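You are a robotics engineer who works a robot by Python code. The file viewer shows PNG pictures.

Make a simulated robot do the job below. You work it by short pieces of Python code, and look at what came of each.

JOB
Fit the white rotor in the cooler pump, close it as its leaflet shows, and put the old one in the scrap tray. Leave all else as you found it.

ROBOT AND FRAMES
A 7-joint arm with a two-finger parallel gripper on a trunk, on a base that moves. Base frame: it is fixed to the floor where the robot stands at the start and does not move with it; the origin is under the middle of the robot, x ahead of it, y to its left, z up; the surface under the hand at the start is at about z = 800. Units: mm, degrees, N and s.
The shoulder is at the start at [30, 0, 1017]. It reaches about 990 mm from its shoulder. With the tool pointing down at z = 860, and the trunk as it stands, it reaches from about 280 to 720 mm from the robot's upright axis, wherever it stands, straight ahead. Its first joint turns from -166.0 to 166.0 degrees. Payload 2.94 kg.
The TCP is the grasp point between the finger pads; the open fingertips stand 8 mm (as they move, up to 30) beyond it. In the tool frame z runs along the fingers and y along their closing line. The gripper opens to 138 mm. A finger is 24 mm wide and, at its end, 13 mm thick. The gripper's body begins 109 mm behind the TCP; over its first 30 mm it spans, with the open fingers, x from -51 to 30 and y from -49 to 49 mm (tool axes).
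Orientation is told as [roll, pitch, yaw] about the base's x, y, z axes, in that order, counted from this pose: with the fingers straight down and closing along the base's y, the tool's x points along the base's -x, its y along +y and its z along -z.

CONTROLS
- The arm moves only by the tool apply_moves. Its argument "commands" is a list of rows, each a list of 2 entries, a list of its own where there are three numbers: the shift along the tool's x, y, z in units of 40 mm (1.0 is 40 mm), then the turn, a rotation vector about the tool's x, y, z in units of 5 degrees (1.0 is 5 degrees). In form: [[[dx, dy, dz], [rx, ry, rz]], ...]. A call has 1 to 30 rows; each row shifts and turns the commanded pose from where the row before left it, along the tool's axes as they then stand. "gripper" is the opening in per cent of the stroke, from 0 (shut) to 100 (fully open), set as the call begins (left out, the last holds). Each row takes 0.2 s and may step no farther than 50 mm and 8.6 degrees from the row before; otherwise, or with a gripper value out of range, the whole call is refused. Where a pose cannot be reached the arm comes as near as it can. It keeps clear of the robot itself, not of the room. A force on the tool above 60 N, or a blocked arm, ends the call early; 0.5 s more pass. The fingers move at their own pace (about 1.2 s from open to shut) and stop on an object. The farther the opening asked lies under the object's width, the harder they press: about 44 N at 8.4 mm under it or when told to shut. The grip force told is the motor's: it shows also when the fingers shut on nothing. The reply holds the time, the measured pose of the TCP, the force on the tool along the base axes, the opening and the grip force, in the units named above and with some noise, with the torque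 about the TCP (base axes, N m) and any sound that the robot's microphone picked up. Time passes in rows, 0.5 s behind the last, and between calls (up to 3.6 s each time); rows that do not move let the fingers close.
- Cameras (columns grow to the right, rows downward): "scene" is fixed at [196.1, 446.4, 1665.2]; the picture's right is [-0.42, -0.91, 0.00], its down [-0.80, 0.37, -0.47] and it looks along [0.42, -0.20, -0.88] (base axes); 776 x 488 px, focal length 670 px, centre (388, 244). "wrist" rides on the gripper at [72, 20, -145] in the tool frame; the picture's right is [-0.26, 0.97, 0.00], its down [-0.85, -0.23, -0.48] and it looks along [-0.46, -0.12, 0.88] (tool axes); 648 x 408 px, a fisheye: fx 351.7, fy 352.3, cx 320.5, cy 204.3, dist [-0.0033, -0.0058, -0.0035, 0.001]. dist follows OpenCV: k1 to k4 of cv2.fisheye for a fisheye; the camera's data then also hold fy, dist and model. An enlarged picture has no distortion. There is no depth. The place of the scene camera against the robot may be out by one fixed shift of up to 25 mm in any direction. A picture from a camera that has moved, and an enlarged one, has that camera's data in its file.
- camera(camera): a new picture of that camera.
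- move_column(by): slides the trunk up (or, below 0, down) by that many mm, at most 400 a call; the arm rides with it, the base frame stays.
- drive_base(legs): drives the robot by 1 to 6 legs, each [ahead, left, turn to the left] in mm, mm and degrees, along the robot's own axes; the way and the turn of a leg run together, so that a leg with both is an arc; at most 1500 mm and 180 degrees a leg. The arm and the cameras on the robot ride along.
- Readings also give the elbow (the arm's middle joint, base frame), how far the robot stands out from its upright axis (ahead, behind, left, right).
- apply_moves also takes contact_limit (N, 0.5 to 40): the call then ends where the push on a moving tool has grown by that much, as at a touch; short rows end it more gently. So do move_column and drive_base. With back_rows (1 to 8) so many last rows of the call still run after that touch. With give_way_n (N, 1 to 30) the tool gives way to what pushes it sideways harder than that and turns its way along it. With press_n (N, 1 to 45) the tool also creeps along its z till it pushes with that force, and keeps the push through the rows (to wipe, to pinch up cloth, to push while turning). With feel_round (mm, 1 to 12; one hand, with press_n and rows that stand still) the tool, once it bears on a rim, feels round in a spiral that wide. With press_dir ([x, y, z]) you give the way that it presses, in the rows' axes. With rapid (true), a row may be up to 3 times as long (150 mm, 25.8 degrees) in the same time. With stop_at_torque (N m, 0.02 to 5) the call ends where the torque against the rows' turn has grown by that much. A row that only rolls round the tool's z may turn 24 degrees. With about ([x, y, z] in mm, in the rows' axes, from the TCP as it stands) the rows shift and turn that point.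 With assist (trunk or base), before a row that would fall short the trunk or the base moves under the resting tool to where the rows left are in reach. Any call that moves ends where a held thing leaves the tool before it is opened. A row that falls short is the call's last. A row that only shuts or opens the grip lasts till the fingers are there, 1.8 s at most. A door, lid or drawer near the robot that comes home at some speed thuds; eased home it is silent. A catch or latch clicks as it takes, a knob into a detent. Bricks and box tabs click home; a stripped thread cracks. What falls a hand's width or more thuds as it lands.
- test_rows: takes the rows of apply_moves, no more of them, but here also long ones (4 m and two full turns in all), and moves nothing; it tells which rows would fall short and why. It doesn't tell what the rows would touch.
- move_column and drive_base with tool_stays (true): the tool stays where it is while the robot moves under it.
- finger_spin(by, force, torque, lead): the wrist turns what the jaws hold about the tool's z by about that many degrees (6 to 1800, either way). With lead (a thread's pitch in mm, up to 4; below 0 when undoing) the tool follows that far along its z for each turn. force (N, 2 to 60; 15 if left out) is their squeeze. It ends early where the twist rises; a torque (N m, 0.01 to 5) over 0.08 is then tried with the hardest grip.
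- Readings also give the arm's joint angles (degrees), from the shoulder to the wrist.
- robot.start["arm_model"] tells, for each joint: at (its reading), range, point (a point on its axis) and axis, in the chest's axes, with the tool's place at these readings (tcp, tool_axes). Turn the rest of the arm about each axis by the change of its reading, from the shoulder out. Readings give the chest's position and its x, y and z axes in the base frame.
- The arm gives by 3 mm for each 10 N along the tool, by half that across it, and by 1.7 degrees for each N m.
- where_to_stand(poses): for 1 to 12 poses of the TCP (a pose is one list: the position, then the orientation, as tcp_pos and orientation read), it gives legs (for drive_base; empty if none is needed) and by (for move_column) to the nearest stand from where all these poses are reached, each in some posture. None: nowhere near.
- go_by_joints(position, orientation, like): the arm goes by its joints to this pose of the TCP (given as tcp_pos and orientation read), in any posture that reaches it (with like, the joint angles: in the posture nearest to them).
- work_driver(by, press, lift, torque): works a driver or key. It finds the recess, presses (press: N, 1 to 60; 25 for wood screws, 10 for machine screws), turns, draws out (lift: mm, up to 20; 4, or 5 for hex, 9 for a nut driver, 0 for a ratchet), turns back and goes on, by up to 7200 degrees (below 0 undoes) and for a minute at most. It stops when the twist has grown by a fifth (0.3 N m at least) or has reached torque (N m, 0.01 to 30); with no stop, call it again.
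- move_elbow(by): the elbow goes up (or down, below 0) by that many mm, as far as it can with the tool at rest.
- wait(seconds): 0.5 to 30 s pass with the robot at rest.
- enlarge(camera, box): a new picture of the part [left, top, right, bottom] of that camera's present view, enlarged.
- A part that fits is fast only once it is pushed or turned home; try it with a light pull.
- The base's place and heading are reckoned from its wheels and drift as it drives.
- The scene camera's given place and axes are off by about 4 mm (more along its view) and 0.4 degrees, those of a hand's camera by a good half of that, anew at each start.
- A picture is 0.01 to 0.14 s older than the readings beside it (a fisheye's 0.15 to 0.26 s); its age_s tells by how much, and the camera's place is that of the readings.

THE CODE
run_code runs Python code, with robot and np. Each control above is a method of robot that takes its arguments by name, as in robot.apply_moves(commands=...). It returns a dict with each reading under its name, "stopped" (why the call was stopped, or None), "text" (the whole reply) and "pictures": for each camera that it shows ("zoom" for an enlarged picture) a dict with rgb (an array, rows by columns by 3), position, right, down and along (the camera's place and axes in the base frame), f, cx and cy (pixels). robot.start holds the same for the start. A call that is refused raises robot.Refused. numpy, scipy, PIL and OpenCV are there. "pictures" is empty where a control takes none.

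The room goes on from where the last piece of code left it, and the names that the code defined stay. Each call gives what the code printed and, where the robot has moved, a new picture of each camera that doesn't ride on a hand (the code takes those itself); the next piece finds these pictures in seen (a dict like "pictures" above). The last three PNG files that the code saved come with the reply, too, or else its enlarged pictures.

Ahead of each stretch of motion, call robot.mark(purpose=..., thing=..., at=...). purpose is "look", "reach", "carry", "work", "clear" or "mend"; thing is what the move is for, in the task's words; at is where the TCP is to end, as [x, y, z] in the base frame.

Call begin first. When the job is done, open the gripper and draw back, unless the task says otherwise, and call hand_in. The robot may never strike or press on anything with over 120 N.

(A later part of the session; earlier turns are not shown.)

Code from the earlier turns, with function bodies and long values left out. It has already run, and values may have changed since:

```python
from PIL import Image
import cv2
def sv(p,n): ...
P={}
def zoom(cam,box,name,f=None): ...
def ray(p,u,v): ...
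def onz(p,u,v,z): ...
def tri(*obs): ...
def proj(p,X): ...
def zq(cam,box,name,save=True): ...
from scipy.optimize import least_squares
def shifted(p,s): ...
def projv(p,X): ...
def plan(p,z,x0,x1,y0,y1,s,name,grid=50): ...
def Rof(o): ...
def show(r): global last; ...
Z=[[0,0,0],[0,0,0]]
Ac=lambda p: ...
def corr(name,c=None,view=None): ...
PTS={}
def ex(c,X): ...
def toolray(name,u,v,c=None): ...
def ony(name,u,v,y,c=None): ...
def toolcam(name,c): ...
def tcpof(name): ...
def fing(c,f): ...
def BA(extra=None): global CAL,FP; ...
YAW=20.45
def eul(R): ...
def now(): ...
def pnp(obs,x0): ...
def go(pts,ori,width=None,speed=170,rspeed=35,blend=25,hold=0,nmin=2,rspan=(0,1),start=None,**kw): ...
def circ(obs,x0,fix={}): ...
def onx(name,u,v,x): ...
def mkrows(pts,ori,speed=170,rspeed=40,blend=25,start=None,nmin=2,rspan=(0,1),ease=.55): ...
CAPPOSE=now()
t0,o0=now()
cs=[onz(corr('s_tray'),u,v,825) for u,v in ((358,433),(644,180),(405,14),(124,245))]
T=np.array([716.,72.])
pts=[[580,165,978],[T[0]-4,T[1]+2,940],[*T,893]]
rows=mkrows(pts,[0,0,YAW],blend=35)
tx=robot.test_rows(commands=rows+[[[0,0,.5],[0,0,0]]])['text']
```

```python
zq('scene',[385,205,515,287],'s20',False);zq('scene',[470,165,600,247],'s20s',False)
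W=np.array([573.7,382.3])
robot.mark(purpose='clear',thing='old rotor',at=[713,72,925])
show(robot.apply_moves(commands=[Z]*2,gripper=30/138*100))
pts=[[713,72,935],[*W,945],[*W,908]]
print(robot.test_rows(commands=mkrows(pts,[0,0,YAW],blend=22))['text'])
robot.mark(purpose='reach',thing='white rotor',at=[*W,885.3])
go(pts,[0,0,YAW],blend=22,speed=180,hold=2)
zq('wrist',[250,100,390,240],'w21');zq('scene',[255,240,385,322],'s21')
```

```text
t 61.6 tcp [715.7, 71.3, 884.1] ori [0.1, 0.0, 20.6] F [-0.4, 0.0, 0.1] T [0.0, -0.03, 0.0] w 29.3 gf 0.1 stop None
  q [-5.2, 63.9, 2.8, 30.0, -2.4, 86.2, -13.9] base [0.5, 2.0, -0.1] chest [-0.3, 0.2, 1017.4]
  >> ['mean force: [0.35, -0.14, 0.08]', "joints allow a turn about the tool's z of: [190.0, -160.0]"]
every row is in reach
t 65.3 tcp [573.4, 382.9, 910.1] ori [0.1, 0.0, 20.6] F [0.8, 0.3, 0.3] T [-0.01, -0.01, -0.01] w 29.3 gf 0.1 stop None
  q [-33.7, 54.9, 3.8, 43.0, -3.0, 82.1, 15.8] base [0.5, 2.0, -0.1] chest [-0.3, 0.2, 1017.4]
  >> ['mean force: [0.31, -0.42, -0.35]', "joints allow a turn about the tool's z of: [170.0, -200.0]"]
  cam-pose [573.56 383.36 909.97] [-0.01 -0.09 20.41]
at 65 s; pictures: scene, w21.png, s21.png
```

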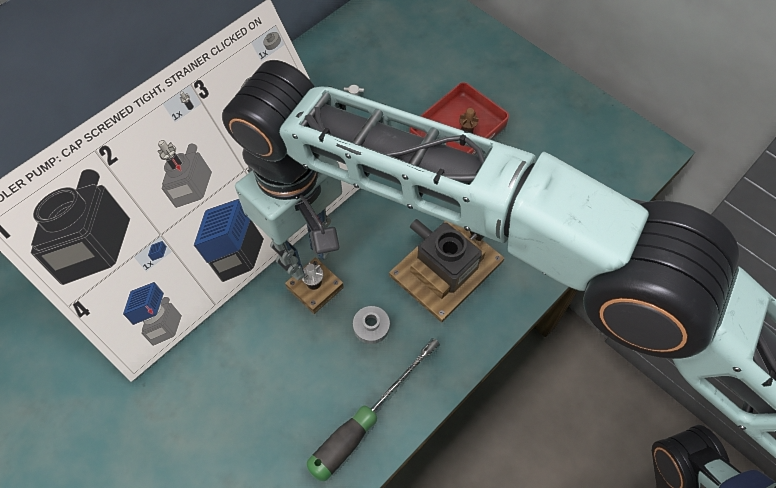

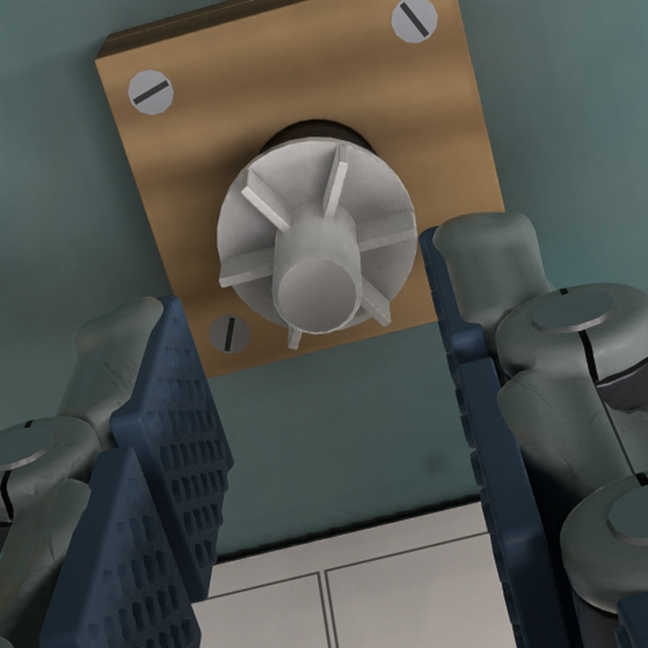

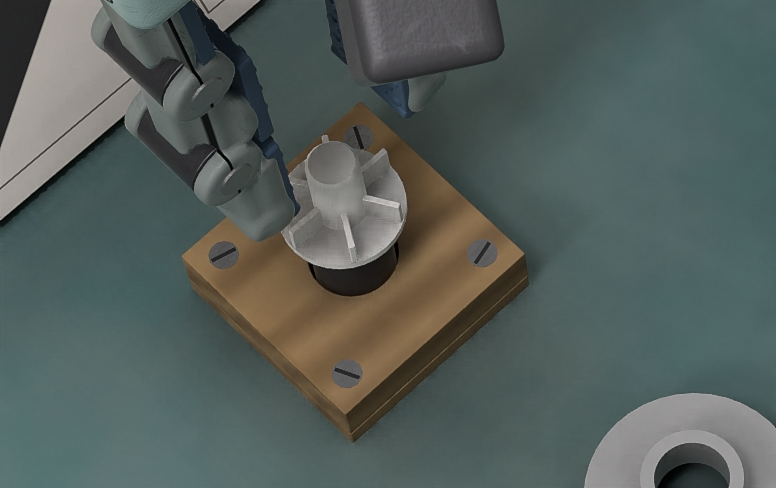

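```python
x=circ({'w21':[(278,296),(317,258.5),(356,296),(317,333)]},[573,382,862.3,5],{2:862.3})
for k,uv in (('b_nl',(414.5,20)),('b_nr',(151,92.5)),('b_fr',(229.5,334))): print(onz(corr('w21'),*uv,813.9)-PTS[k])
W=x[:2]
robot.mark(purpose='reach',thing='white rotor',at=[*W,885])
go([[*W,885]],[0,0,YAW],width=22,speed=40,hold=1)
zq('wrist',[250,100,390,240],'w22');zq('scene',[255,240,385,322],'s22')
```

```text
circle [572.58 382.4  862.3    5.21] res 0.4
[-1.17  0.01 -0.05]
[-1.19  0.02  0.02]
[-1.15  0.37  0.03]
t 66.6 tcp [574.2, 382.7, 883.1] ori [0.1, 0.1, 20.6] F [-1.0, 0.0, -0.5] T [-0.02, 0.02, -0.01] w 21.7 gf 0.0 stop None
  q [-33.6, 55.5, 3.7, 46.4, -3.1, 78.3, 15.8] base [0.5, 2.0, -0.1] chest [-0.2, 0.2, 1017.4]
  >> ["joints allow a turn about the tool's z of: [170.0, -200.0]"]
  cam-pose [574.05 381.71 883.81] [-0.03  0.04 20.41]
at 67 s; pictures: scene, w22.png, s22.png
```

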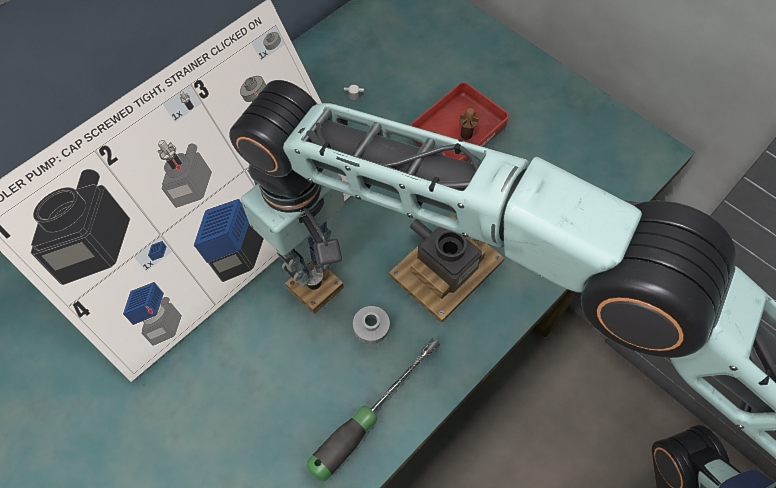

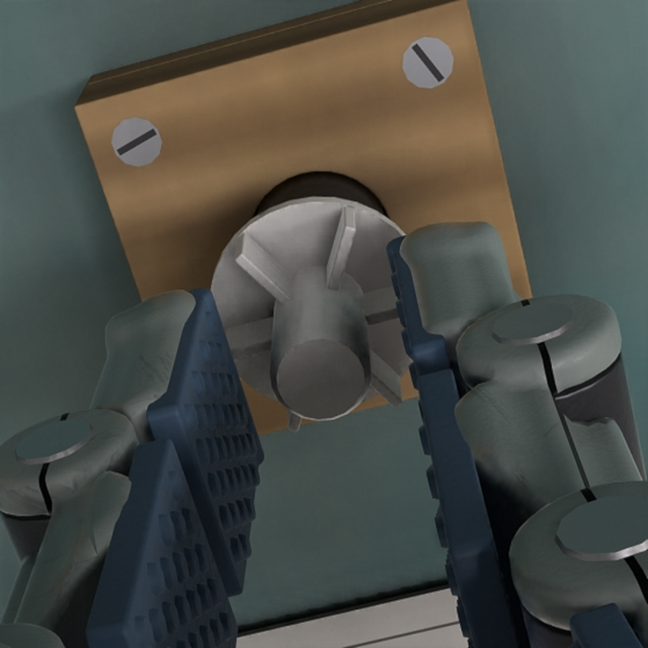

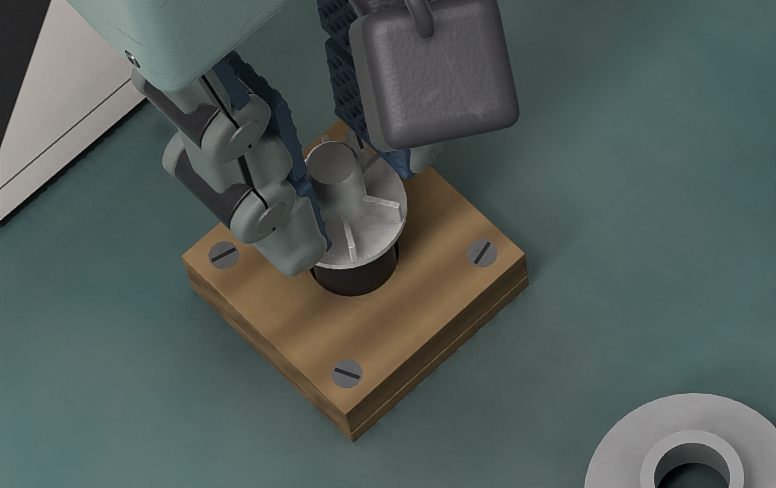

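```python
show(robot.apply_moves(commands=[[[0,0,-0.8/40],[0,0,0]],Z,Z],gripper=2));t0,o0=now();print(t0,o0)
zq('wrist',[250,100,390,240],'w23',False)
C=np.array([523.3,203.2])
robot.mark(purpose='carry',thing='white rotor into the cooler pump',at=[*C,909])
go([[573.5,382.2,985],[*C,985],[*C,968]],[0,0,YAW],blend=40,speed=130,hold=2)
zq('wrist',[260,90,380,210],'w24');zq('scene',[385,205,515,287],'s24')
```

```text
t 67.7 tcp [574.2, 382.7, 883.1] ori [0.1, 0.1, 20.6] F [0.5, 0.4, 0.0] T [0.03, 0.0, -0.02] w 12.0 gf 31.0 stop None
  q [-33.6, 55.5, 3.7, 46.4, -3.1, 78.3, 15.8] base [0.5, 2.0, -0.1] chest [-0.3, 0.2, 1017.4]
  >> ['mean force: [0.13, -0.18, 0.16]', "joints allow a turn about the tool's z of: [170.0, -200.0]"]
[574.06 381.71 883.71] [-0.03  0.04 20.41]
t 71.2 tcp [522.0, 204.1, 968.2] ori [0.1, 0.1, 20.6] F [0.3, -0.6, 0.0] T [-0.02, -0.02, -0.01] w 12.0 gf 31.3 stop None
  q [-20.4, 26.6, 2.9, 82.8, -1.3, 70.7, 3.0] base [0.5, 2.0, -0.1] chest [-0.3, 0.2, 1017.4]
  >> ['mean force: [0.51, 0.37, -1.08]', "joints allow a turn about the tool's z of: [210.0, -210.0]"]
  cam-pose [522.78 204.86 967.63] [-0.01  0.02 20.41]
at 71 s; pictures: scene, w24.png, s24.png
```

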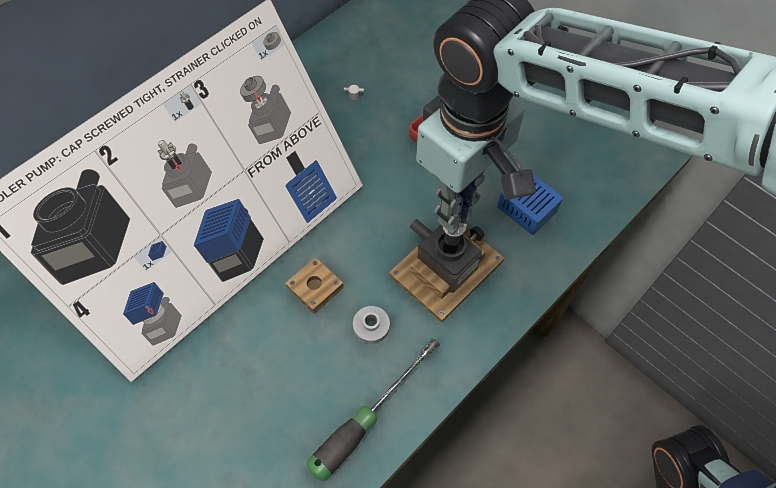

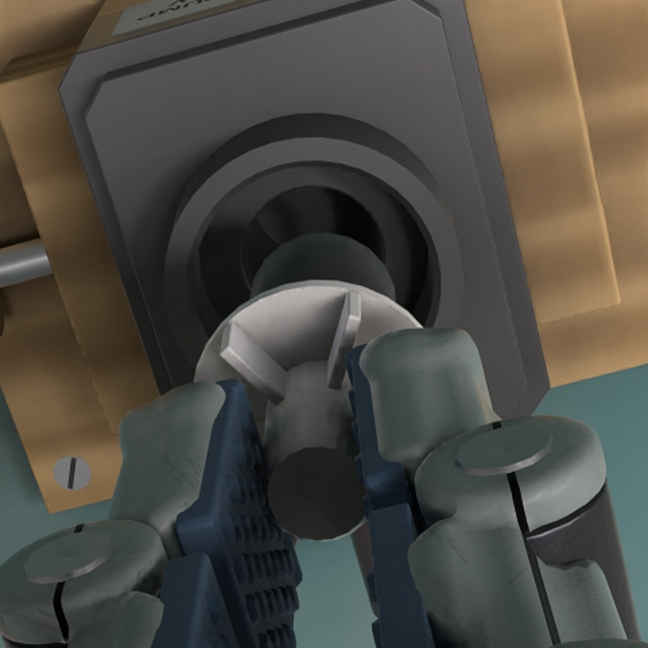

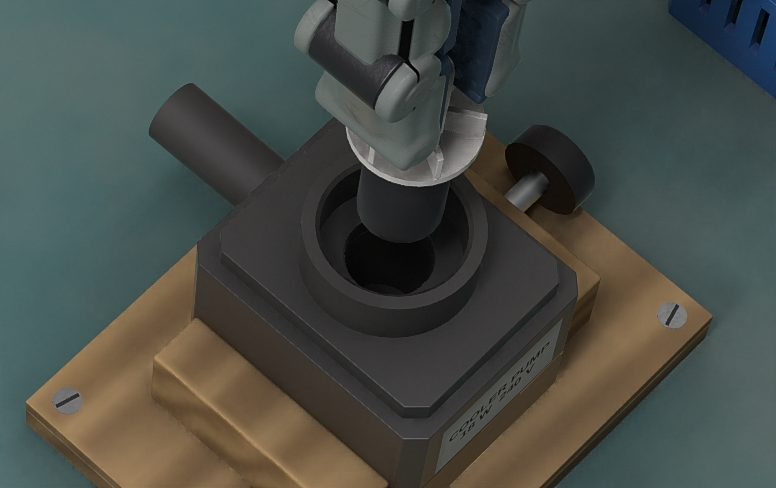

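```python
from scipy.ndimage import map_coordinates,gaussian_filter
def edgefit(name,x0,angs,fix=(2,),span=1.2,sign=0,it=3,verbose=True):
    c=corr(name);g=gaussian_filter(np.sqrt(P[name]['rgb'].astype(float).mean(2)),1.0);x=np.array(x0,float)
    a=np.radians(angs)
    for i in range(it):
        s=np.linspace(-span,span,49) if i==0 else np.linspace(-.5,.5,41)
        X=np.stack([x[0]+np.outer(np.cos(a),x[3]+s),x[1]+np.outer(np.sin(a),x[3]+s),np.full((len(a),len(s)),x[2])],-1)
        uv=projv(c,X);I=map_coordinates(g,[uv[...,1],uv[...,0]],order=3);D=np.gradient(I,axis=1)
        D=abs(D) if sign==0 else D*sign
        E=X[np.arange(len(a)),D.argmax(1),:2]
        free=[k for k in (0,1,3) if k not in fix]
        def res(v):
            y=x.copy();y[free]=v;return np.linalg.norm(E-y[:2],axis=1)-y[3]
        r=least_squares(res,x[free],loss='soft_l1',f_scale=.08);x[free]=r.x
    if verbose: print(name,'edge circle',x,'med res',np.median(abs(r.fun)).round(3))
    return x
def draw(name,circles,f,box=None,k=2,gamma=.55):
    im=(255*(P[name]['rgb']/255.)**gamma).astype(np.uint8);im=cv2.resize(im,None,fx=k,fy=k,interpolation=cv2.INTER_CUBIC);c=corr(name)
    for j,x in enumerate(circles):
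        a=np.radians(np.arange(0,360,10));uv=projv(c,np.stack([x[0]+x[3]*np.cos(a),x[1]+x[3]*np.sin(a),np.full(len(a),x[2])],-1))
        for u,v in (uv+.5)*k-.5: cv2.circle(im,(int(round(u)),int(round(v))),1,[(255,0,0),(0,255,0),(0,200,255),(255,255,0)][j%4],-1)
    if box: im=im[box[1]*k:box[3]*k,box[0]*k:box[2]*k]
    Image.fromarray(im).save(f)
rim=circ({'w24':[(164,280),(205,186),(315,137),(420,183),(461,275)]},[523,203,874.5,20.4],{2:874.5})
rim=edgefit('w24',rim,np.arange(90,290,3))
well=edgefit('w24',[*rim[:2],862.5,10.3],np.arange(100,280,3),span=.8)
mag=circ({'w24':[(251,292),(275,251),(322,233),(370,251),(394,290)]},[522,204,885,9.5],{2:885,3:9.5})
mag=edgefit('w24',mag,np.arange(110,265,3),span=.6)
hub=circ({'w24':[(269,495),(320,447),(320,541),(355,529)]},[522,204,946,5.2],{2:946})
disc=circ({'w24':[(196,378),(235,311),(325,280),(420,324)]},[522,204,922,14.3],{3:14.3})
rs=circ({'s24':[(301,228),(394,309),(488,225),(330,287),(462,282)]},[523,203,874.5,20.4],{2:874.5});rs=edgefit('s24',rs,np.arange(60,260,3))
ms=circ({'s24':[(357,207),(400,243),(444,208),(372,233),(430,233)]},[523,203,885,9.5],{2:885});ms=edgefit('s24',ms,np.arange(75,225,3),span=.6)
draw('w24',[rim,well,mag,hub,disc],'a.png',(140,100,500,560));draw('s24',[rs,ms],'b.png',(270,90,520,350),3)
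```

```text
circle [523.45 203.52 874.5   20.24] res 1.8
w24 edge circle [523.49 203.51 874.5   20.48] med res 0.026
w24 edge circle [522.84 203.3  862.5   10.2 ] med res 0.076
circle [522.26 204.71 885.     9.5 ] res 0.5
w24 edge circle [522.24 204.66 885.     9.62] med res 0.026
circle [522.01 204.48 946.     5.22] res 0.2
circle [521.18 204.45 922.88  14.3 ] res 0.3
circle [523.53 203.57 874.5   20.58] res 2.1
s24 edge circle [523.39 203.42 874.5   20.52] med res 0.024
circle [522.9  203.2  885.     9.48] res 0.5
s24 edge circle [523.03 203.19 885.     9.59] med res 0.026
at 71 s; pictures: a.png, b.png
```

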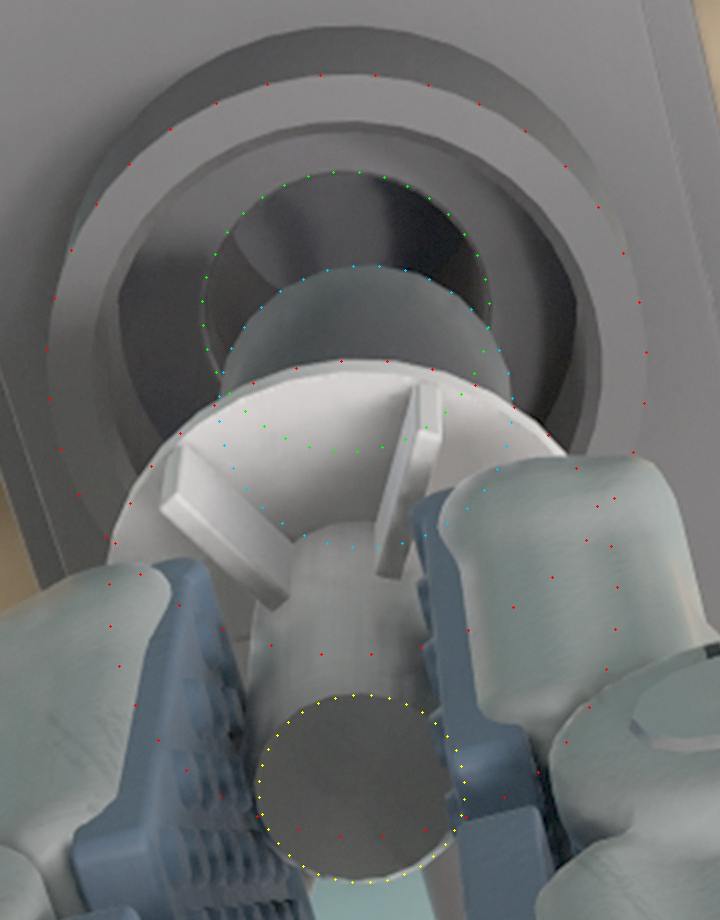

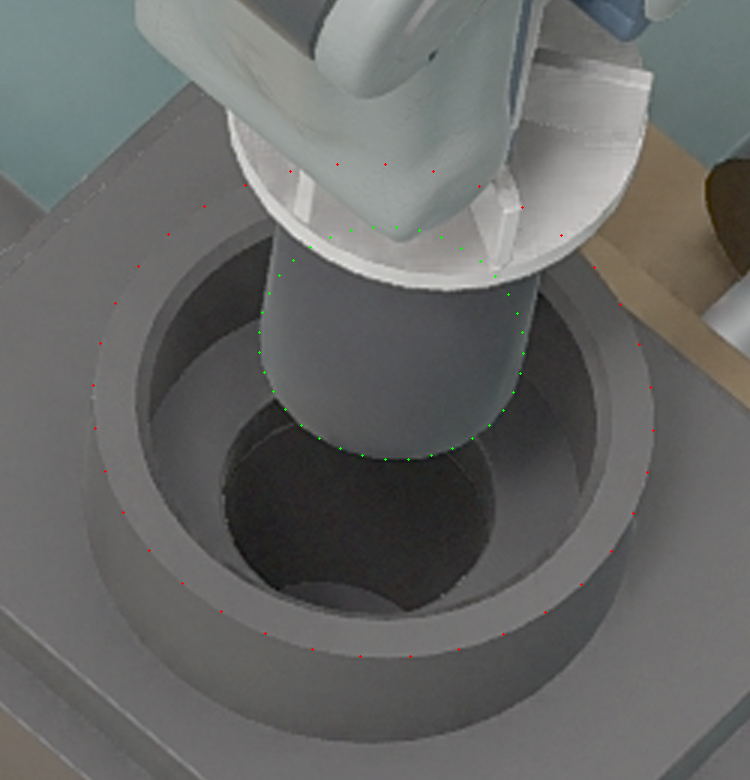

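```python
t24,R24=tcpof('w24');MAG=R24.T@(np.array([520.95,204.5,889])-t24);print(MAG)
go([[525.2,203.8,950]],[0,0,YAW],speed=30,hold=2)
zq('wrist',[260,90,380,210],'w25',False);zq('scene',[385,205,515,287],'s25')
t,R=tcpof('w25');m=t+R@MAG
rim=edgefit('w25',[523.4,203.4,874.5,20.48],np.arange(100,285,3),span=1.6,fix=(2,3));print('mag',m,'offset',m[:2]-rim[:2])
draw('w25',[rim,[*rim[:2],860.5,10.3],[*m,9.5]],'a.png',(140,100,500,560))
```

```text
[ 1.82  0.3  78.63]
t 72.5 tcp [526.1, 203.9, 951.5] ori [0.1, 0.1, 20.6] F [-0.2, -0.6, -1.0] T [0.04, -0.01, 0.01] w 12.0 gf 31.3 stop None
  q [-20.2, 27.8, 2.9, 83.8, -1.4, 68.5, 2.7] base [0.5, 2.0, -0.1] chest [-0.3, 0.2, 1017.4]
  >> ['mean force: [-0.35, 0.19, -0.76]', "joints allow a turn about the tool's z of: [210.0, -210.0]"]
  cam-pose [526.58 203.72 950.56] [-0.06 -0.   20.37]
w25 edge circle [523.32 203.68 874.5   20.48] med res 0.023
mag [524.79 203.29 871.92] offset [ 1.47 -0.39]
at 73 s; pictures: scene, s25.png, a.png
```

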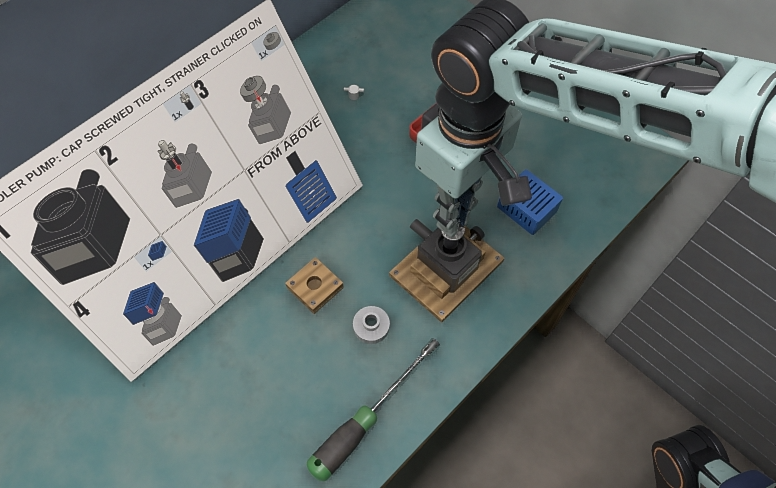

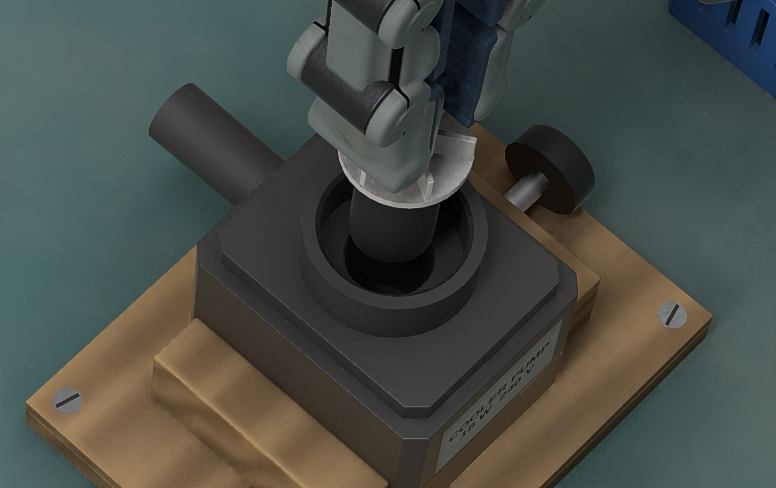

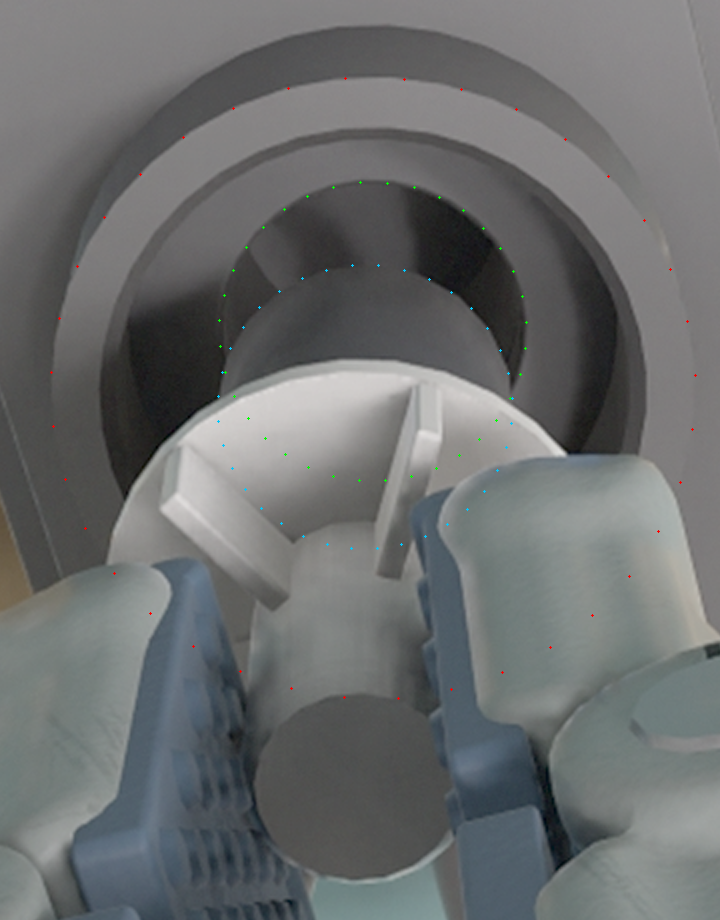

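```python
go([[525.35,204.0,945],[525.3,204.0,906]],[0,0,YAW],speed=22,blend=2,contact_limit=5)
zq('wrist',[250,100,390,240],'w26');zq('scene',[385,205,515,287],'s26')
```

```text
t 75.6 tcp [523.6, 203.3, 907.9] ori [0.0, 0.0, 20.6] F [-0.5, 0.6, 5.1] T [-0.05, 0.04, 0.02] w 12.0 gf 31.6 stop None
  q [-20.2, 29.9, 2.9, 88.0, -1.6, 62.2, 3.0] base [0.5, 2.0, -0.1] chest [-0.6, 0.1, 1017.5]
  >> ["joints allow a turn about the tool's z of: [210.0, -210.0]"]
  cam-pose [525.64 202.69 907.44] [-0.11 -0.05 20.33]
at 76 s; pictures: scene, w26.png, s26.png
```

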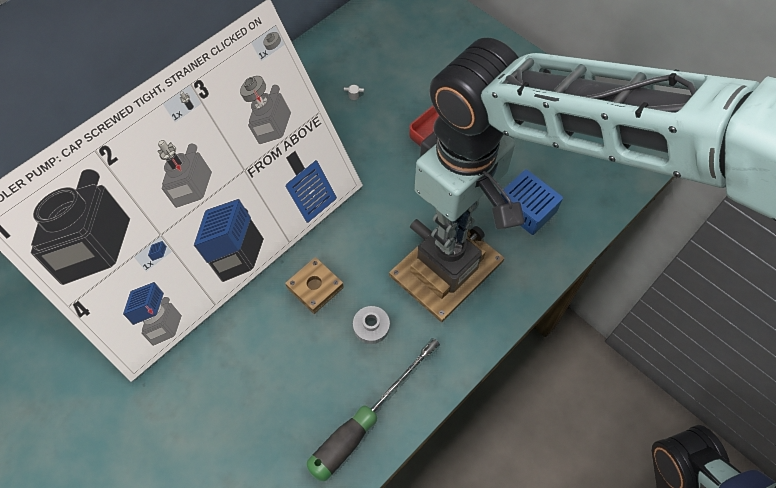

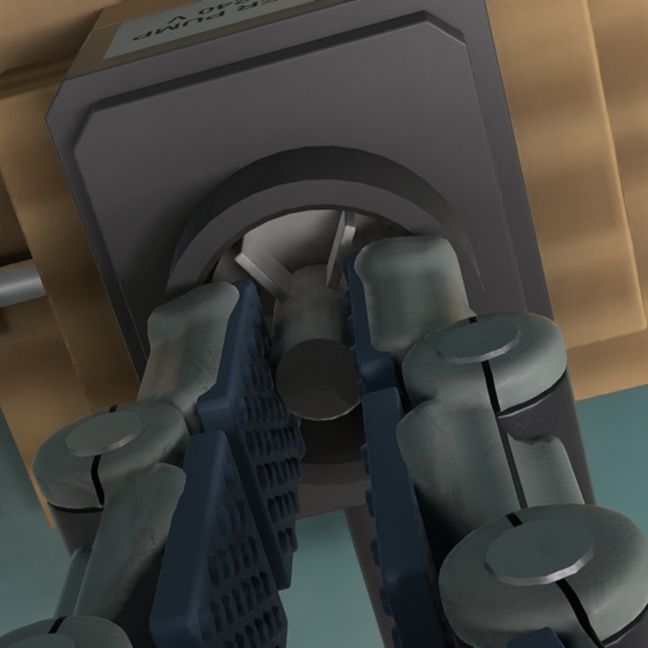

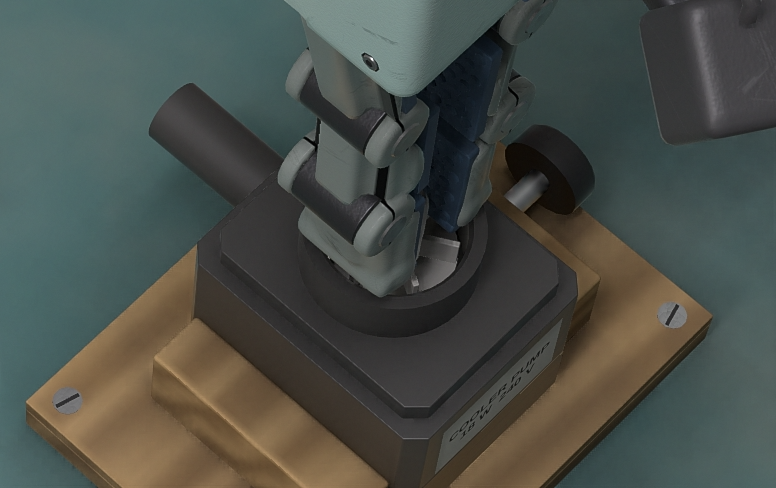

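```python
xc=circ({'s15c':[(256.5,258),(366,155),(475.5,258),(366,360.5)]},[488,335,811.5,24.4],{2:811.5})
xw=edgefit('w14',[488.7,335,811.3,24.35],np.r_[np.arange(-40,80,3),np.arange(150,260,3)],span=1.5)
print(CAPPOSE)
robot.mark(purpose='clear',thing='white rotor',at=[525,203,945])
show(robot.apply_moves(commands=[Z],gripper=21/138*100))
PC=xw[:2]
robot.mark(purpose='reach',thing='cap',at=[*PC,832])
go([[525.3,203,955],[*PC,935],[*PC,862]],[0,0,YAW],width=62,speed=160,blend=28,hold=2)
zq('wrist',[220,70,420,260],'w27');zq('wrist',[30,185,140,295],'w27p')
```

```text
circle [488.07 334.99 811.5   24.46] res 0.1
w14 edge circle [488.38 334.76 811.3   24.33] med res 0.026
(array([488.73, 334.9 , 831.23]), array([-0.09,  0.12, 20.36]))
t 76.6 tcp [523.6, 203.3, 907.9] ori [0.0, 0.0, 20.6] F [-0.5, 0.3, -0.1] T [0.0, 0.03, 0.0] w 20.7 gf 0.0 stop None
  q [-20.2, 29.9, 2.9, 88.0, -1.6, 62.2, 3.0] base [0.5, 2.0, -0.1] chest [-0.3, 0.2, 1017.4]
  >> ['mean force: [-0.2, -0.17, 0.53]', "joints allow a turn about the tool's z of: [210.0, -210.0]"]
t 79.1 tcp [487.5, 335.3, 859.2] ori [0.2, -0.1, 20.6] F [0.2, -0.7, -0.4] T [-0.01, 0.0, -0.01] w 61.3 gf 0.2 stop None
  q [-32.8, 37.9, 5.1, 82.9, -3.4, 59.1, 18.1] base [0.5, 2.0, -0.1] chest [-0.3, 0.2, 1017.4]
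  >> ['mean force: [-0.14, 0.44, -0.5]', "joints allow a turn about the tool's z of: [190.0, -220.0]"]
  cam-pose [486.96 335.84 859.2 ] [ 0.15 -0.15 20.44]
at 79 s; pictures: scene, w27.png, w27p.png
```

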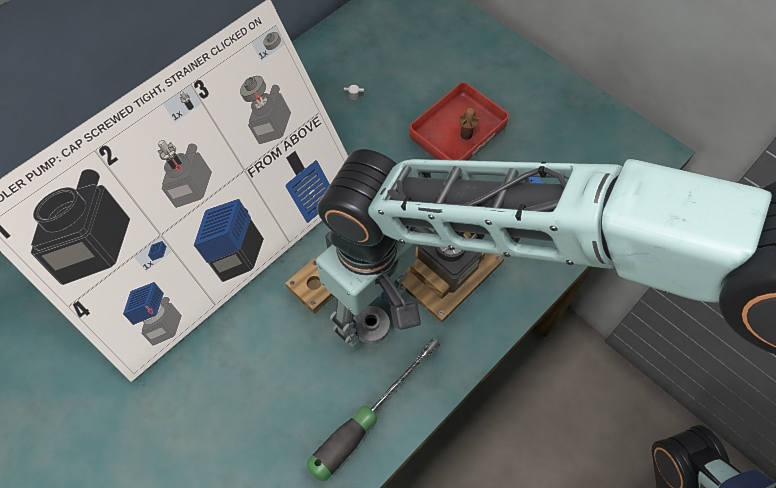

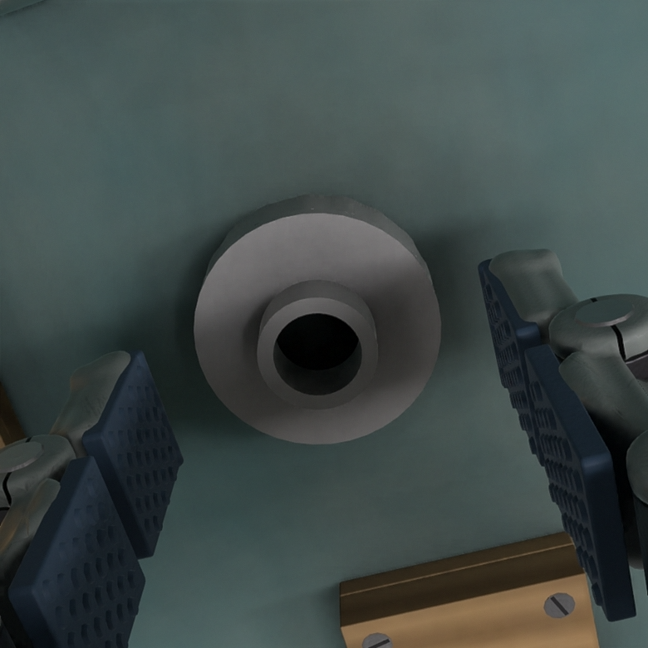

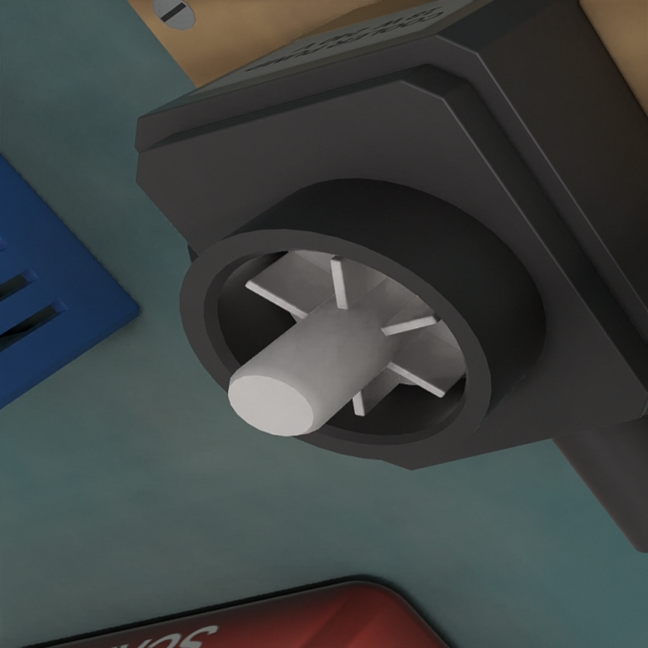

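```python
x=circ({'w27p':[(180,298),(275,229),(390,259),(491,398),(390,461)]},[523,204,874.5,20.5],{3:20.5})
fx={0:x[0],1:x[1]}
circ({'w27p':[(229,395),(256,376),(314,418),(287,436)]},[523,204,886,5],fx)
circ({'w27p':[(248,285),(336,258),(442,394),(359,414)]},[523,204,872,14],fx)
xw=edgefit('w27',[488.4,334.8,811.3,24.35],np.r_[np.arange(-60,100,3),np.arange(150,260,3)],span=1.5)
go([[xw[0],xw[1],832]],[0,0,YAW],speed=45,hold=1)
show(robot.apply_moves(commands=[Z]*2,gripper=40/138*100));print(now())
zq('wrist',[220,70,420,260],'w28');zq('wrist',[20,205,130,315],'w28p')
```

```text
circle [522.89 203.41 874.58  20.5 ] res 0.3
circle [522.89 203.4  886.58   5.17] res 2.0
circle [522.89 203.4  871.95  14.23] res 4.6
w27 edge circle [487.55 334.7  811.3   24.35] med res 0.025
t 80.2 tcp [487.9, 333.8, 833.2] ori [0.2, -0.1, 20.6] F [0.3, -0.1, -0.5] T [-0.02, 0.02, -0.02] w 61.3 gf 0.1 stop None
  q [-32.8, 39.8, 4.9, 84.3, -3.6, 55.9, 18.1] base [0.5, 2.0, -0.1] chest [-0.3, 0.2, 1017.4]
  >> ["joints allow a turn about the tool's z of: [190.0, -220.0]"]
  cam-pose [486.73 335.18 833.49] [ 0.21 -0.09 20.57]
t 81.4 tcp [487.9, 333.9, 833.1] ori [0.2, -0.1, 20.6] F [-0.6, -0.1, 0.1] T [-0.02, 0.01, 0.0] w 48.7 gf 42.8 stop None
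  q [-32.8, 39.8, 4.9, 84.3, -3.6, 55.9, 18.1] base [0.5, 2.0, -0.1] chest [-0.3, 0.2, 1017.4]
  >> ['mean force: [-0.19, -0.11, 0.09]', "joints allow a turn about the tool's z of: [190.0, -220.0]"]
(array([486.76, 335.18, 833.29]), array([ 0.2 , -0.1 , 20.57]))
at 81 s; pictures: scene, w28.png, w28p.png
```

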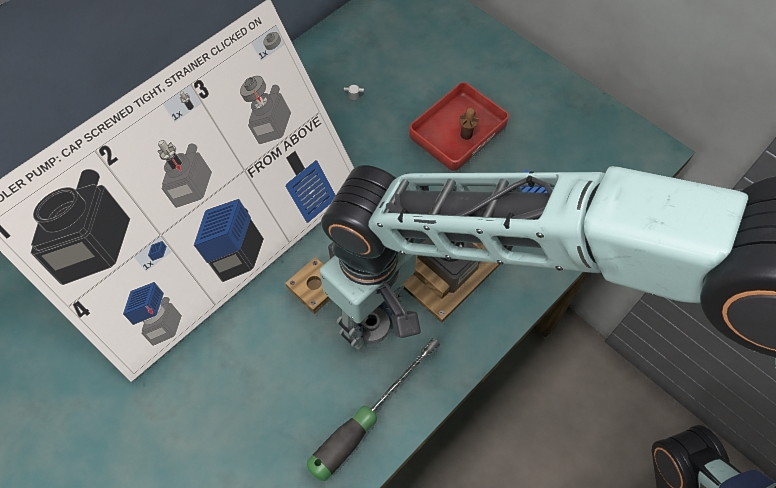

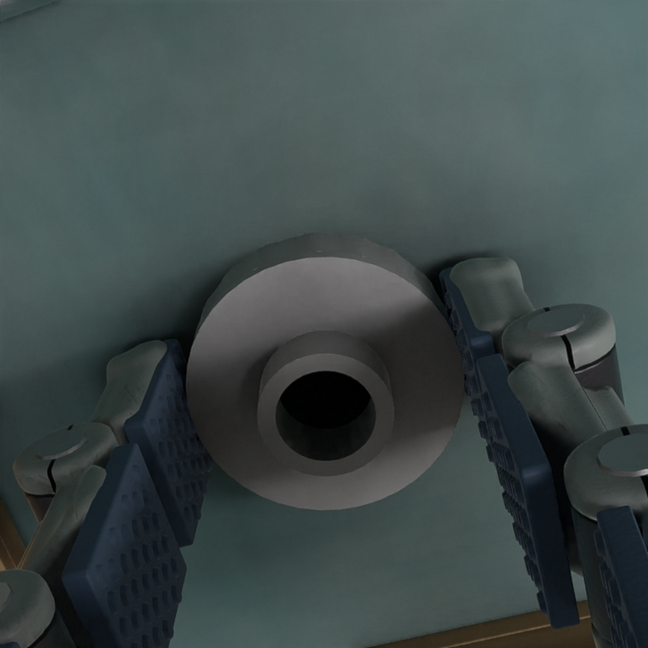

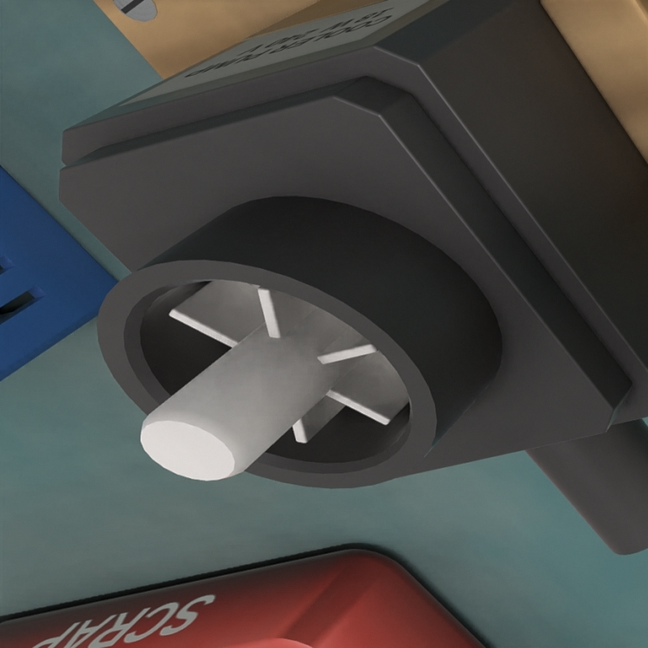

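```python
xw=edgefit('w28',[487.4,335.2,811.3,24.35],np.r_[np.arange(-40,80,3),np.arange(150,260,3)],span=1.5)
t,R=tcpof('w28');CAP=R.T@(xw[:3]-t);print(CAP)
C=np.array([523.4,203.55])
tg=np.r_[C,0]-Rof([0,0,YAW])@CAP
robot.mark(purpose='carry',thing='cap onto the cooler pump',at=[tg[0],tg[1],904])
go([[487,335,955],[tg[0],tg[1],955],[tg[0],tg[1],927]],[0,0,YAW],speed=140,blend=35,hold=2)
zq('wrist',[220,70,420,260],'w29');zq('scene',[385,205,515,287],'s29')
```

```text
w28 edge circle [487.42 335.45 811.3   24.38] med res 0.025
[-0.68 -0.05 22.  ]
t 84.6 tcp [523.6, 200.7, 925.8] ori [-0.1, 0.1, 20.5] F [-0.1, 0.5, -0.6] T [0.0, 0.0, -0.02] w 48.7 gf 43.0 stop None
  q [-19.8, 28.6, 3.3, 86.6, -1.9, 65.0, 3.1] base [0.5, 2.0, -0.1] chest [-0.2, 0.2, 1017.4]
  >> ['mean force: [0.24, -0.37, -0.55]', "joints allow a turn about the tool's z of: [210.0, -210.0]"]
  cam-pose [524.15 200.07 928.08] [-0.26  0.12 20.55]
at 85 s; pictures: scene, w29.png, s29.png
```

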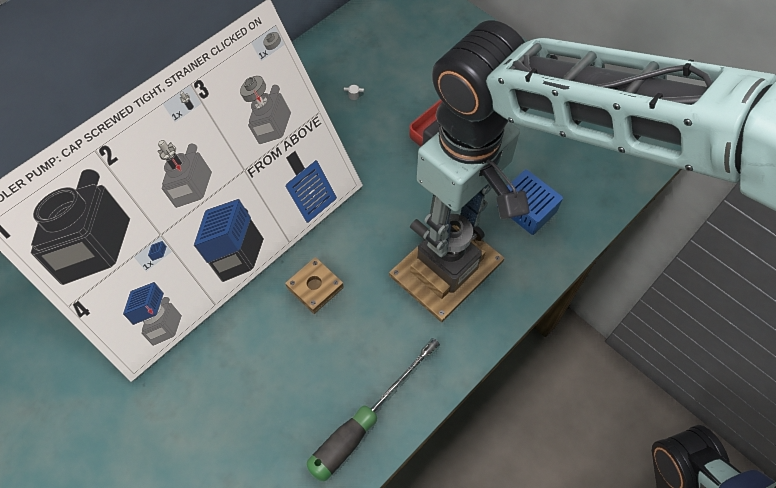

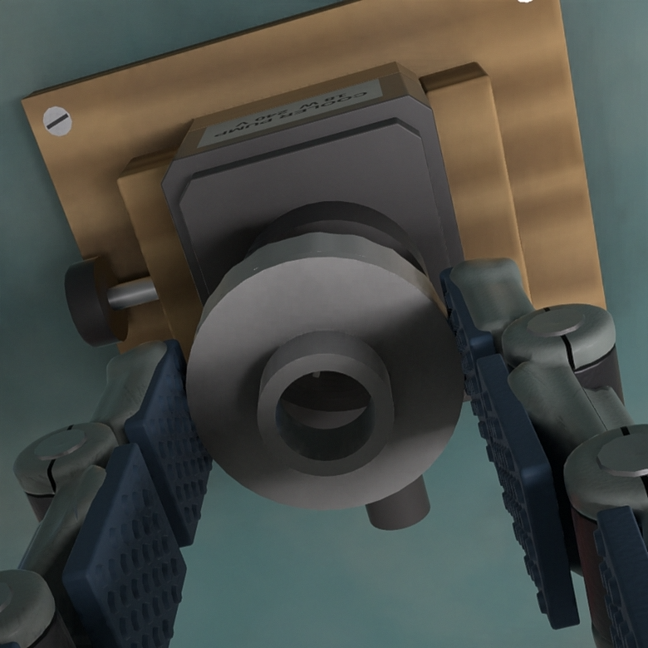

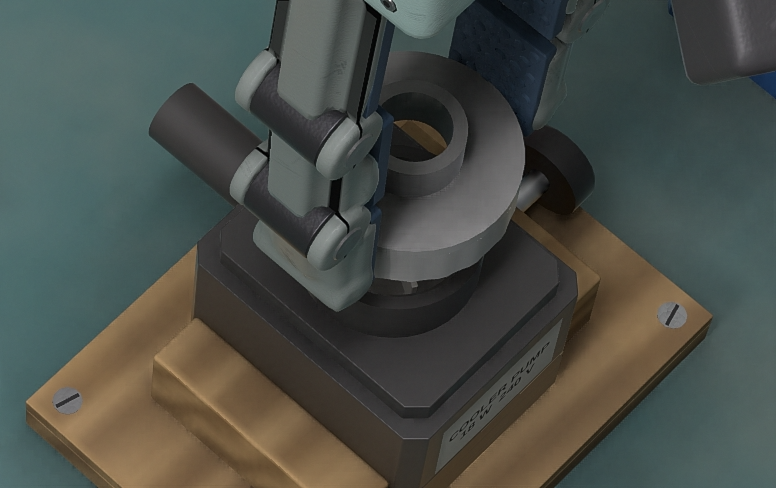

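```python
for n in ('w24','w25'): edgefit(n,[523.4,203.5,861,20.5],np.arange(140,230,2),span=1.5,fix=(2,3))
ft=edgefit('w29',[523.4,203.5,861,20.5],np.arange(140,230,2),span=2,fix=(2,3))
t,R=tcpof('w29');cb=t+R@(CAP+[0,0,15]);print('cap bottom',cb,cb[:2]-ft[:2])
def rel(d,dori=(0,0,0),**kw):
    t,o=now();return go([t+np.array(x,float) for x in d],o+np.array(dori),**kw)
rel([[-1.1,2.3,-12]],(0.15,-0.08,0),speed=25,hold=2)
zq('wrist',[220,70,420,260],'w30');zq('scene',[385,205,515,287],'s30')
```

```text
w24 edge circle [523.4  203.47 861.    20.5 ] med res 0.023
w25 edge circle [523.24 203.64 861.    20.5 ] med res 0.025
w29 edge circle [523.24 201.55 861.    20.5 ] med res 0.023
cap bottom [524.78 200.08 891.08] [ 1.54 -1.47]
t 85.8 tcp [521.5, 204.5, 915.0] ori [-0.1, 0.1, 20.5] F [0.8, -0.7, -0.2] T [-0.02, 0.03, 0.01] w 48.7 gf 42.6 stop None
  q [-20.1, 29.3, 3.4, 87.5, -2.0, 63.4, 3.4] base [0.5, 2.0, -0.1] chest [-0.2, 0.2, 1017.4]
  >> ['mean force: [-0.2, 0.16, 0.0]', "joints allow a turn about the tool's z of: [210.0, -210.0]"]
  cam-pose [523.03 203.3  915.22] [-0.24  0.17 20.43]
at 86 s; pictures: scene, w30.png, s30.png
```

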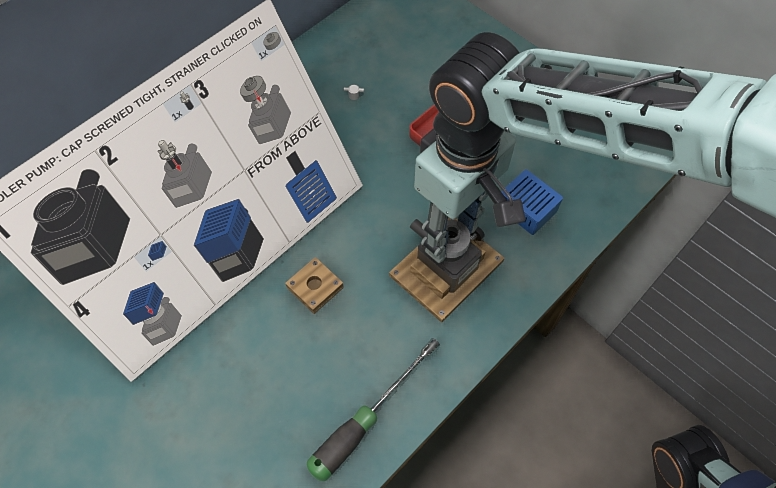

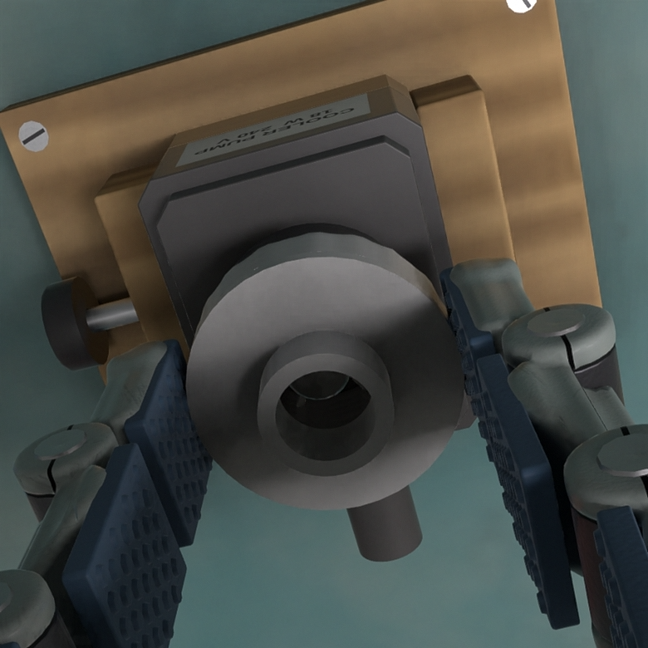

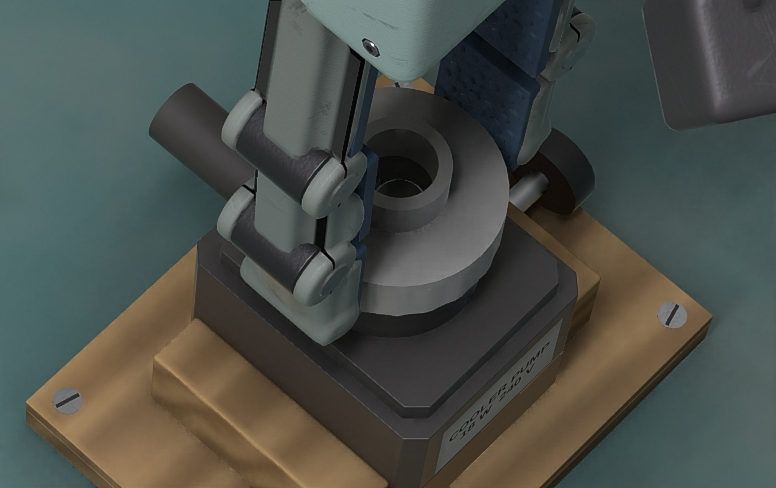

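```python
ft=edgefit('w30',[523.3,202.0,861,20.5],np.arange(160,215,2),span=1.0,fix=(2,3))
t,R=tcpof('w30');cb=t+R@(CAP+[0,0,15]);print('cap bottom',cb,cb[:2]-ft[:2])
print(onz(corr('w29'),57.5,121,808.5)-PTS['sc_nr'],onz(corr('w30'),33.5,136.5,808.5)-PTS['sc_nr'],onz(corr('w18'),16,26,808.5)-PTS['sc_nr'])
print(onz(corr('w29'),397,123,861),onz(corr('w30'),385,143,861),onz(corr('w26'),426,19,861),'|',onz(corr('w29'),191,180,861),onz(corr('w30'),169,204,861),onz(corr('w24'),104,79,861),onz(corr('w26'),94,111,861))
a=np.r_[np.arange(-75,0,3),np.arange(150,285,3)]
cs=edgefit('s30',[523.5,204.5,893.2,24.4],a,span=2)
c5=edgefit('s5',[523.5,203.5,877.5,24.4],a,span=2)
c29=edgefit('s29',[524.8,202,906,24.4],a,span=2)
draw('w30',[ft,[*cb,24.6]],'a.png',(100,100,520,540));draw('s30',[cs],'b.png',(270,70,520,350),3)
```

```text
w30 edge circle [523.27 201.89 861.    20.5 ] med res 0.032
cap bottom [523.63 203.3  878.22] [0.36 1.41]
[ 0.03 -1.65 -0.02] [ 0.08 -1.12 -0.02] [-1.55  0.26 -0.02]
[486.38 210.59 861.  ] [486.72 211.09 861.  ] [487.4  211.52 861.  ] | [501.48 170.62 861.  ] [502.01 171.22 861.  ] [501.11 172.72 861.  ] [502.3  171.82 861.  ]
s30 edge circle [523.99 204.67 893.2   24.52] med res 0.051
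s5 edge circle [523.44 203.34 877.5   24.51] med res 0.024
s29 edge circle [524.6  202.11 906.    24.44] med res 0.047
at 86 s; pictures: a.png, b.png
```

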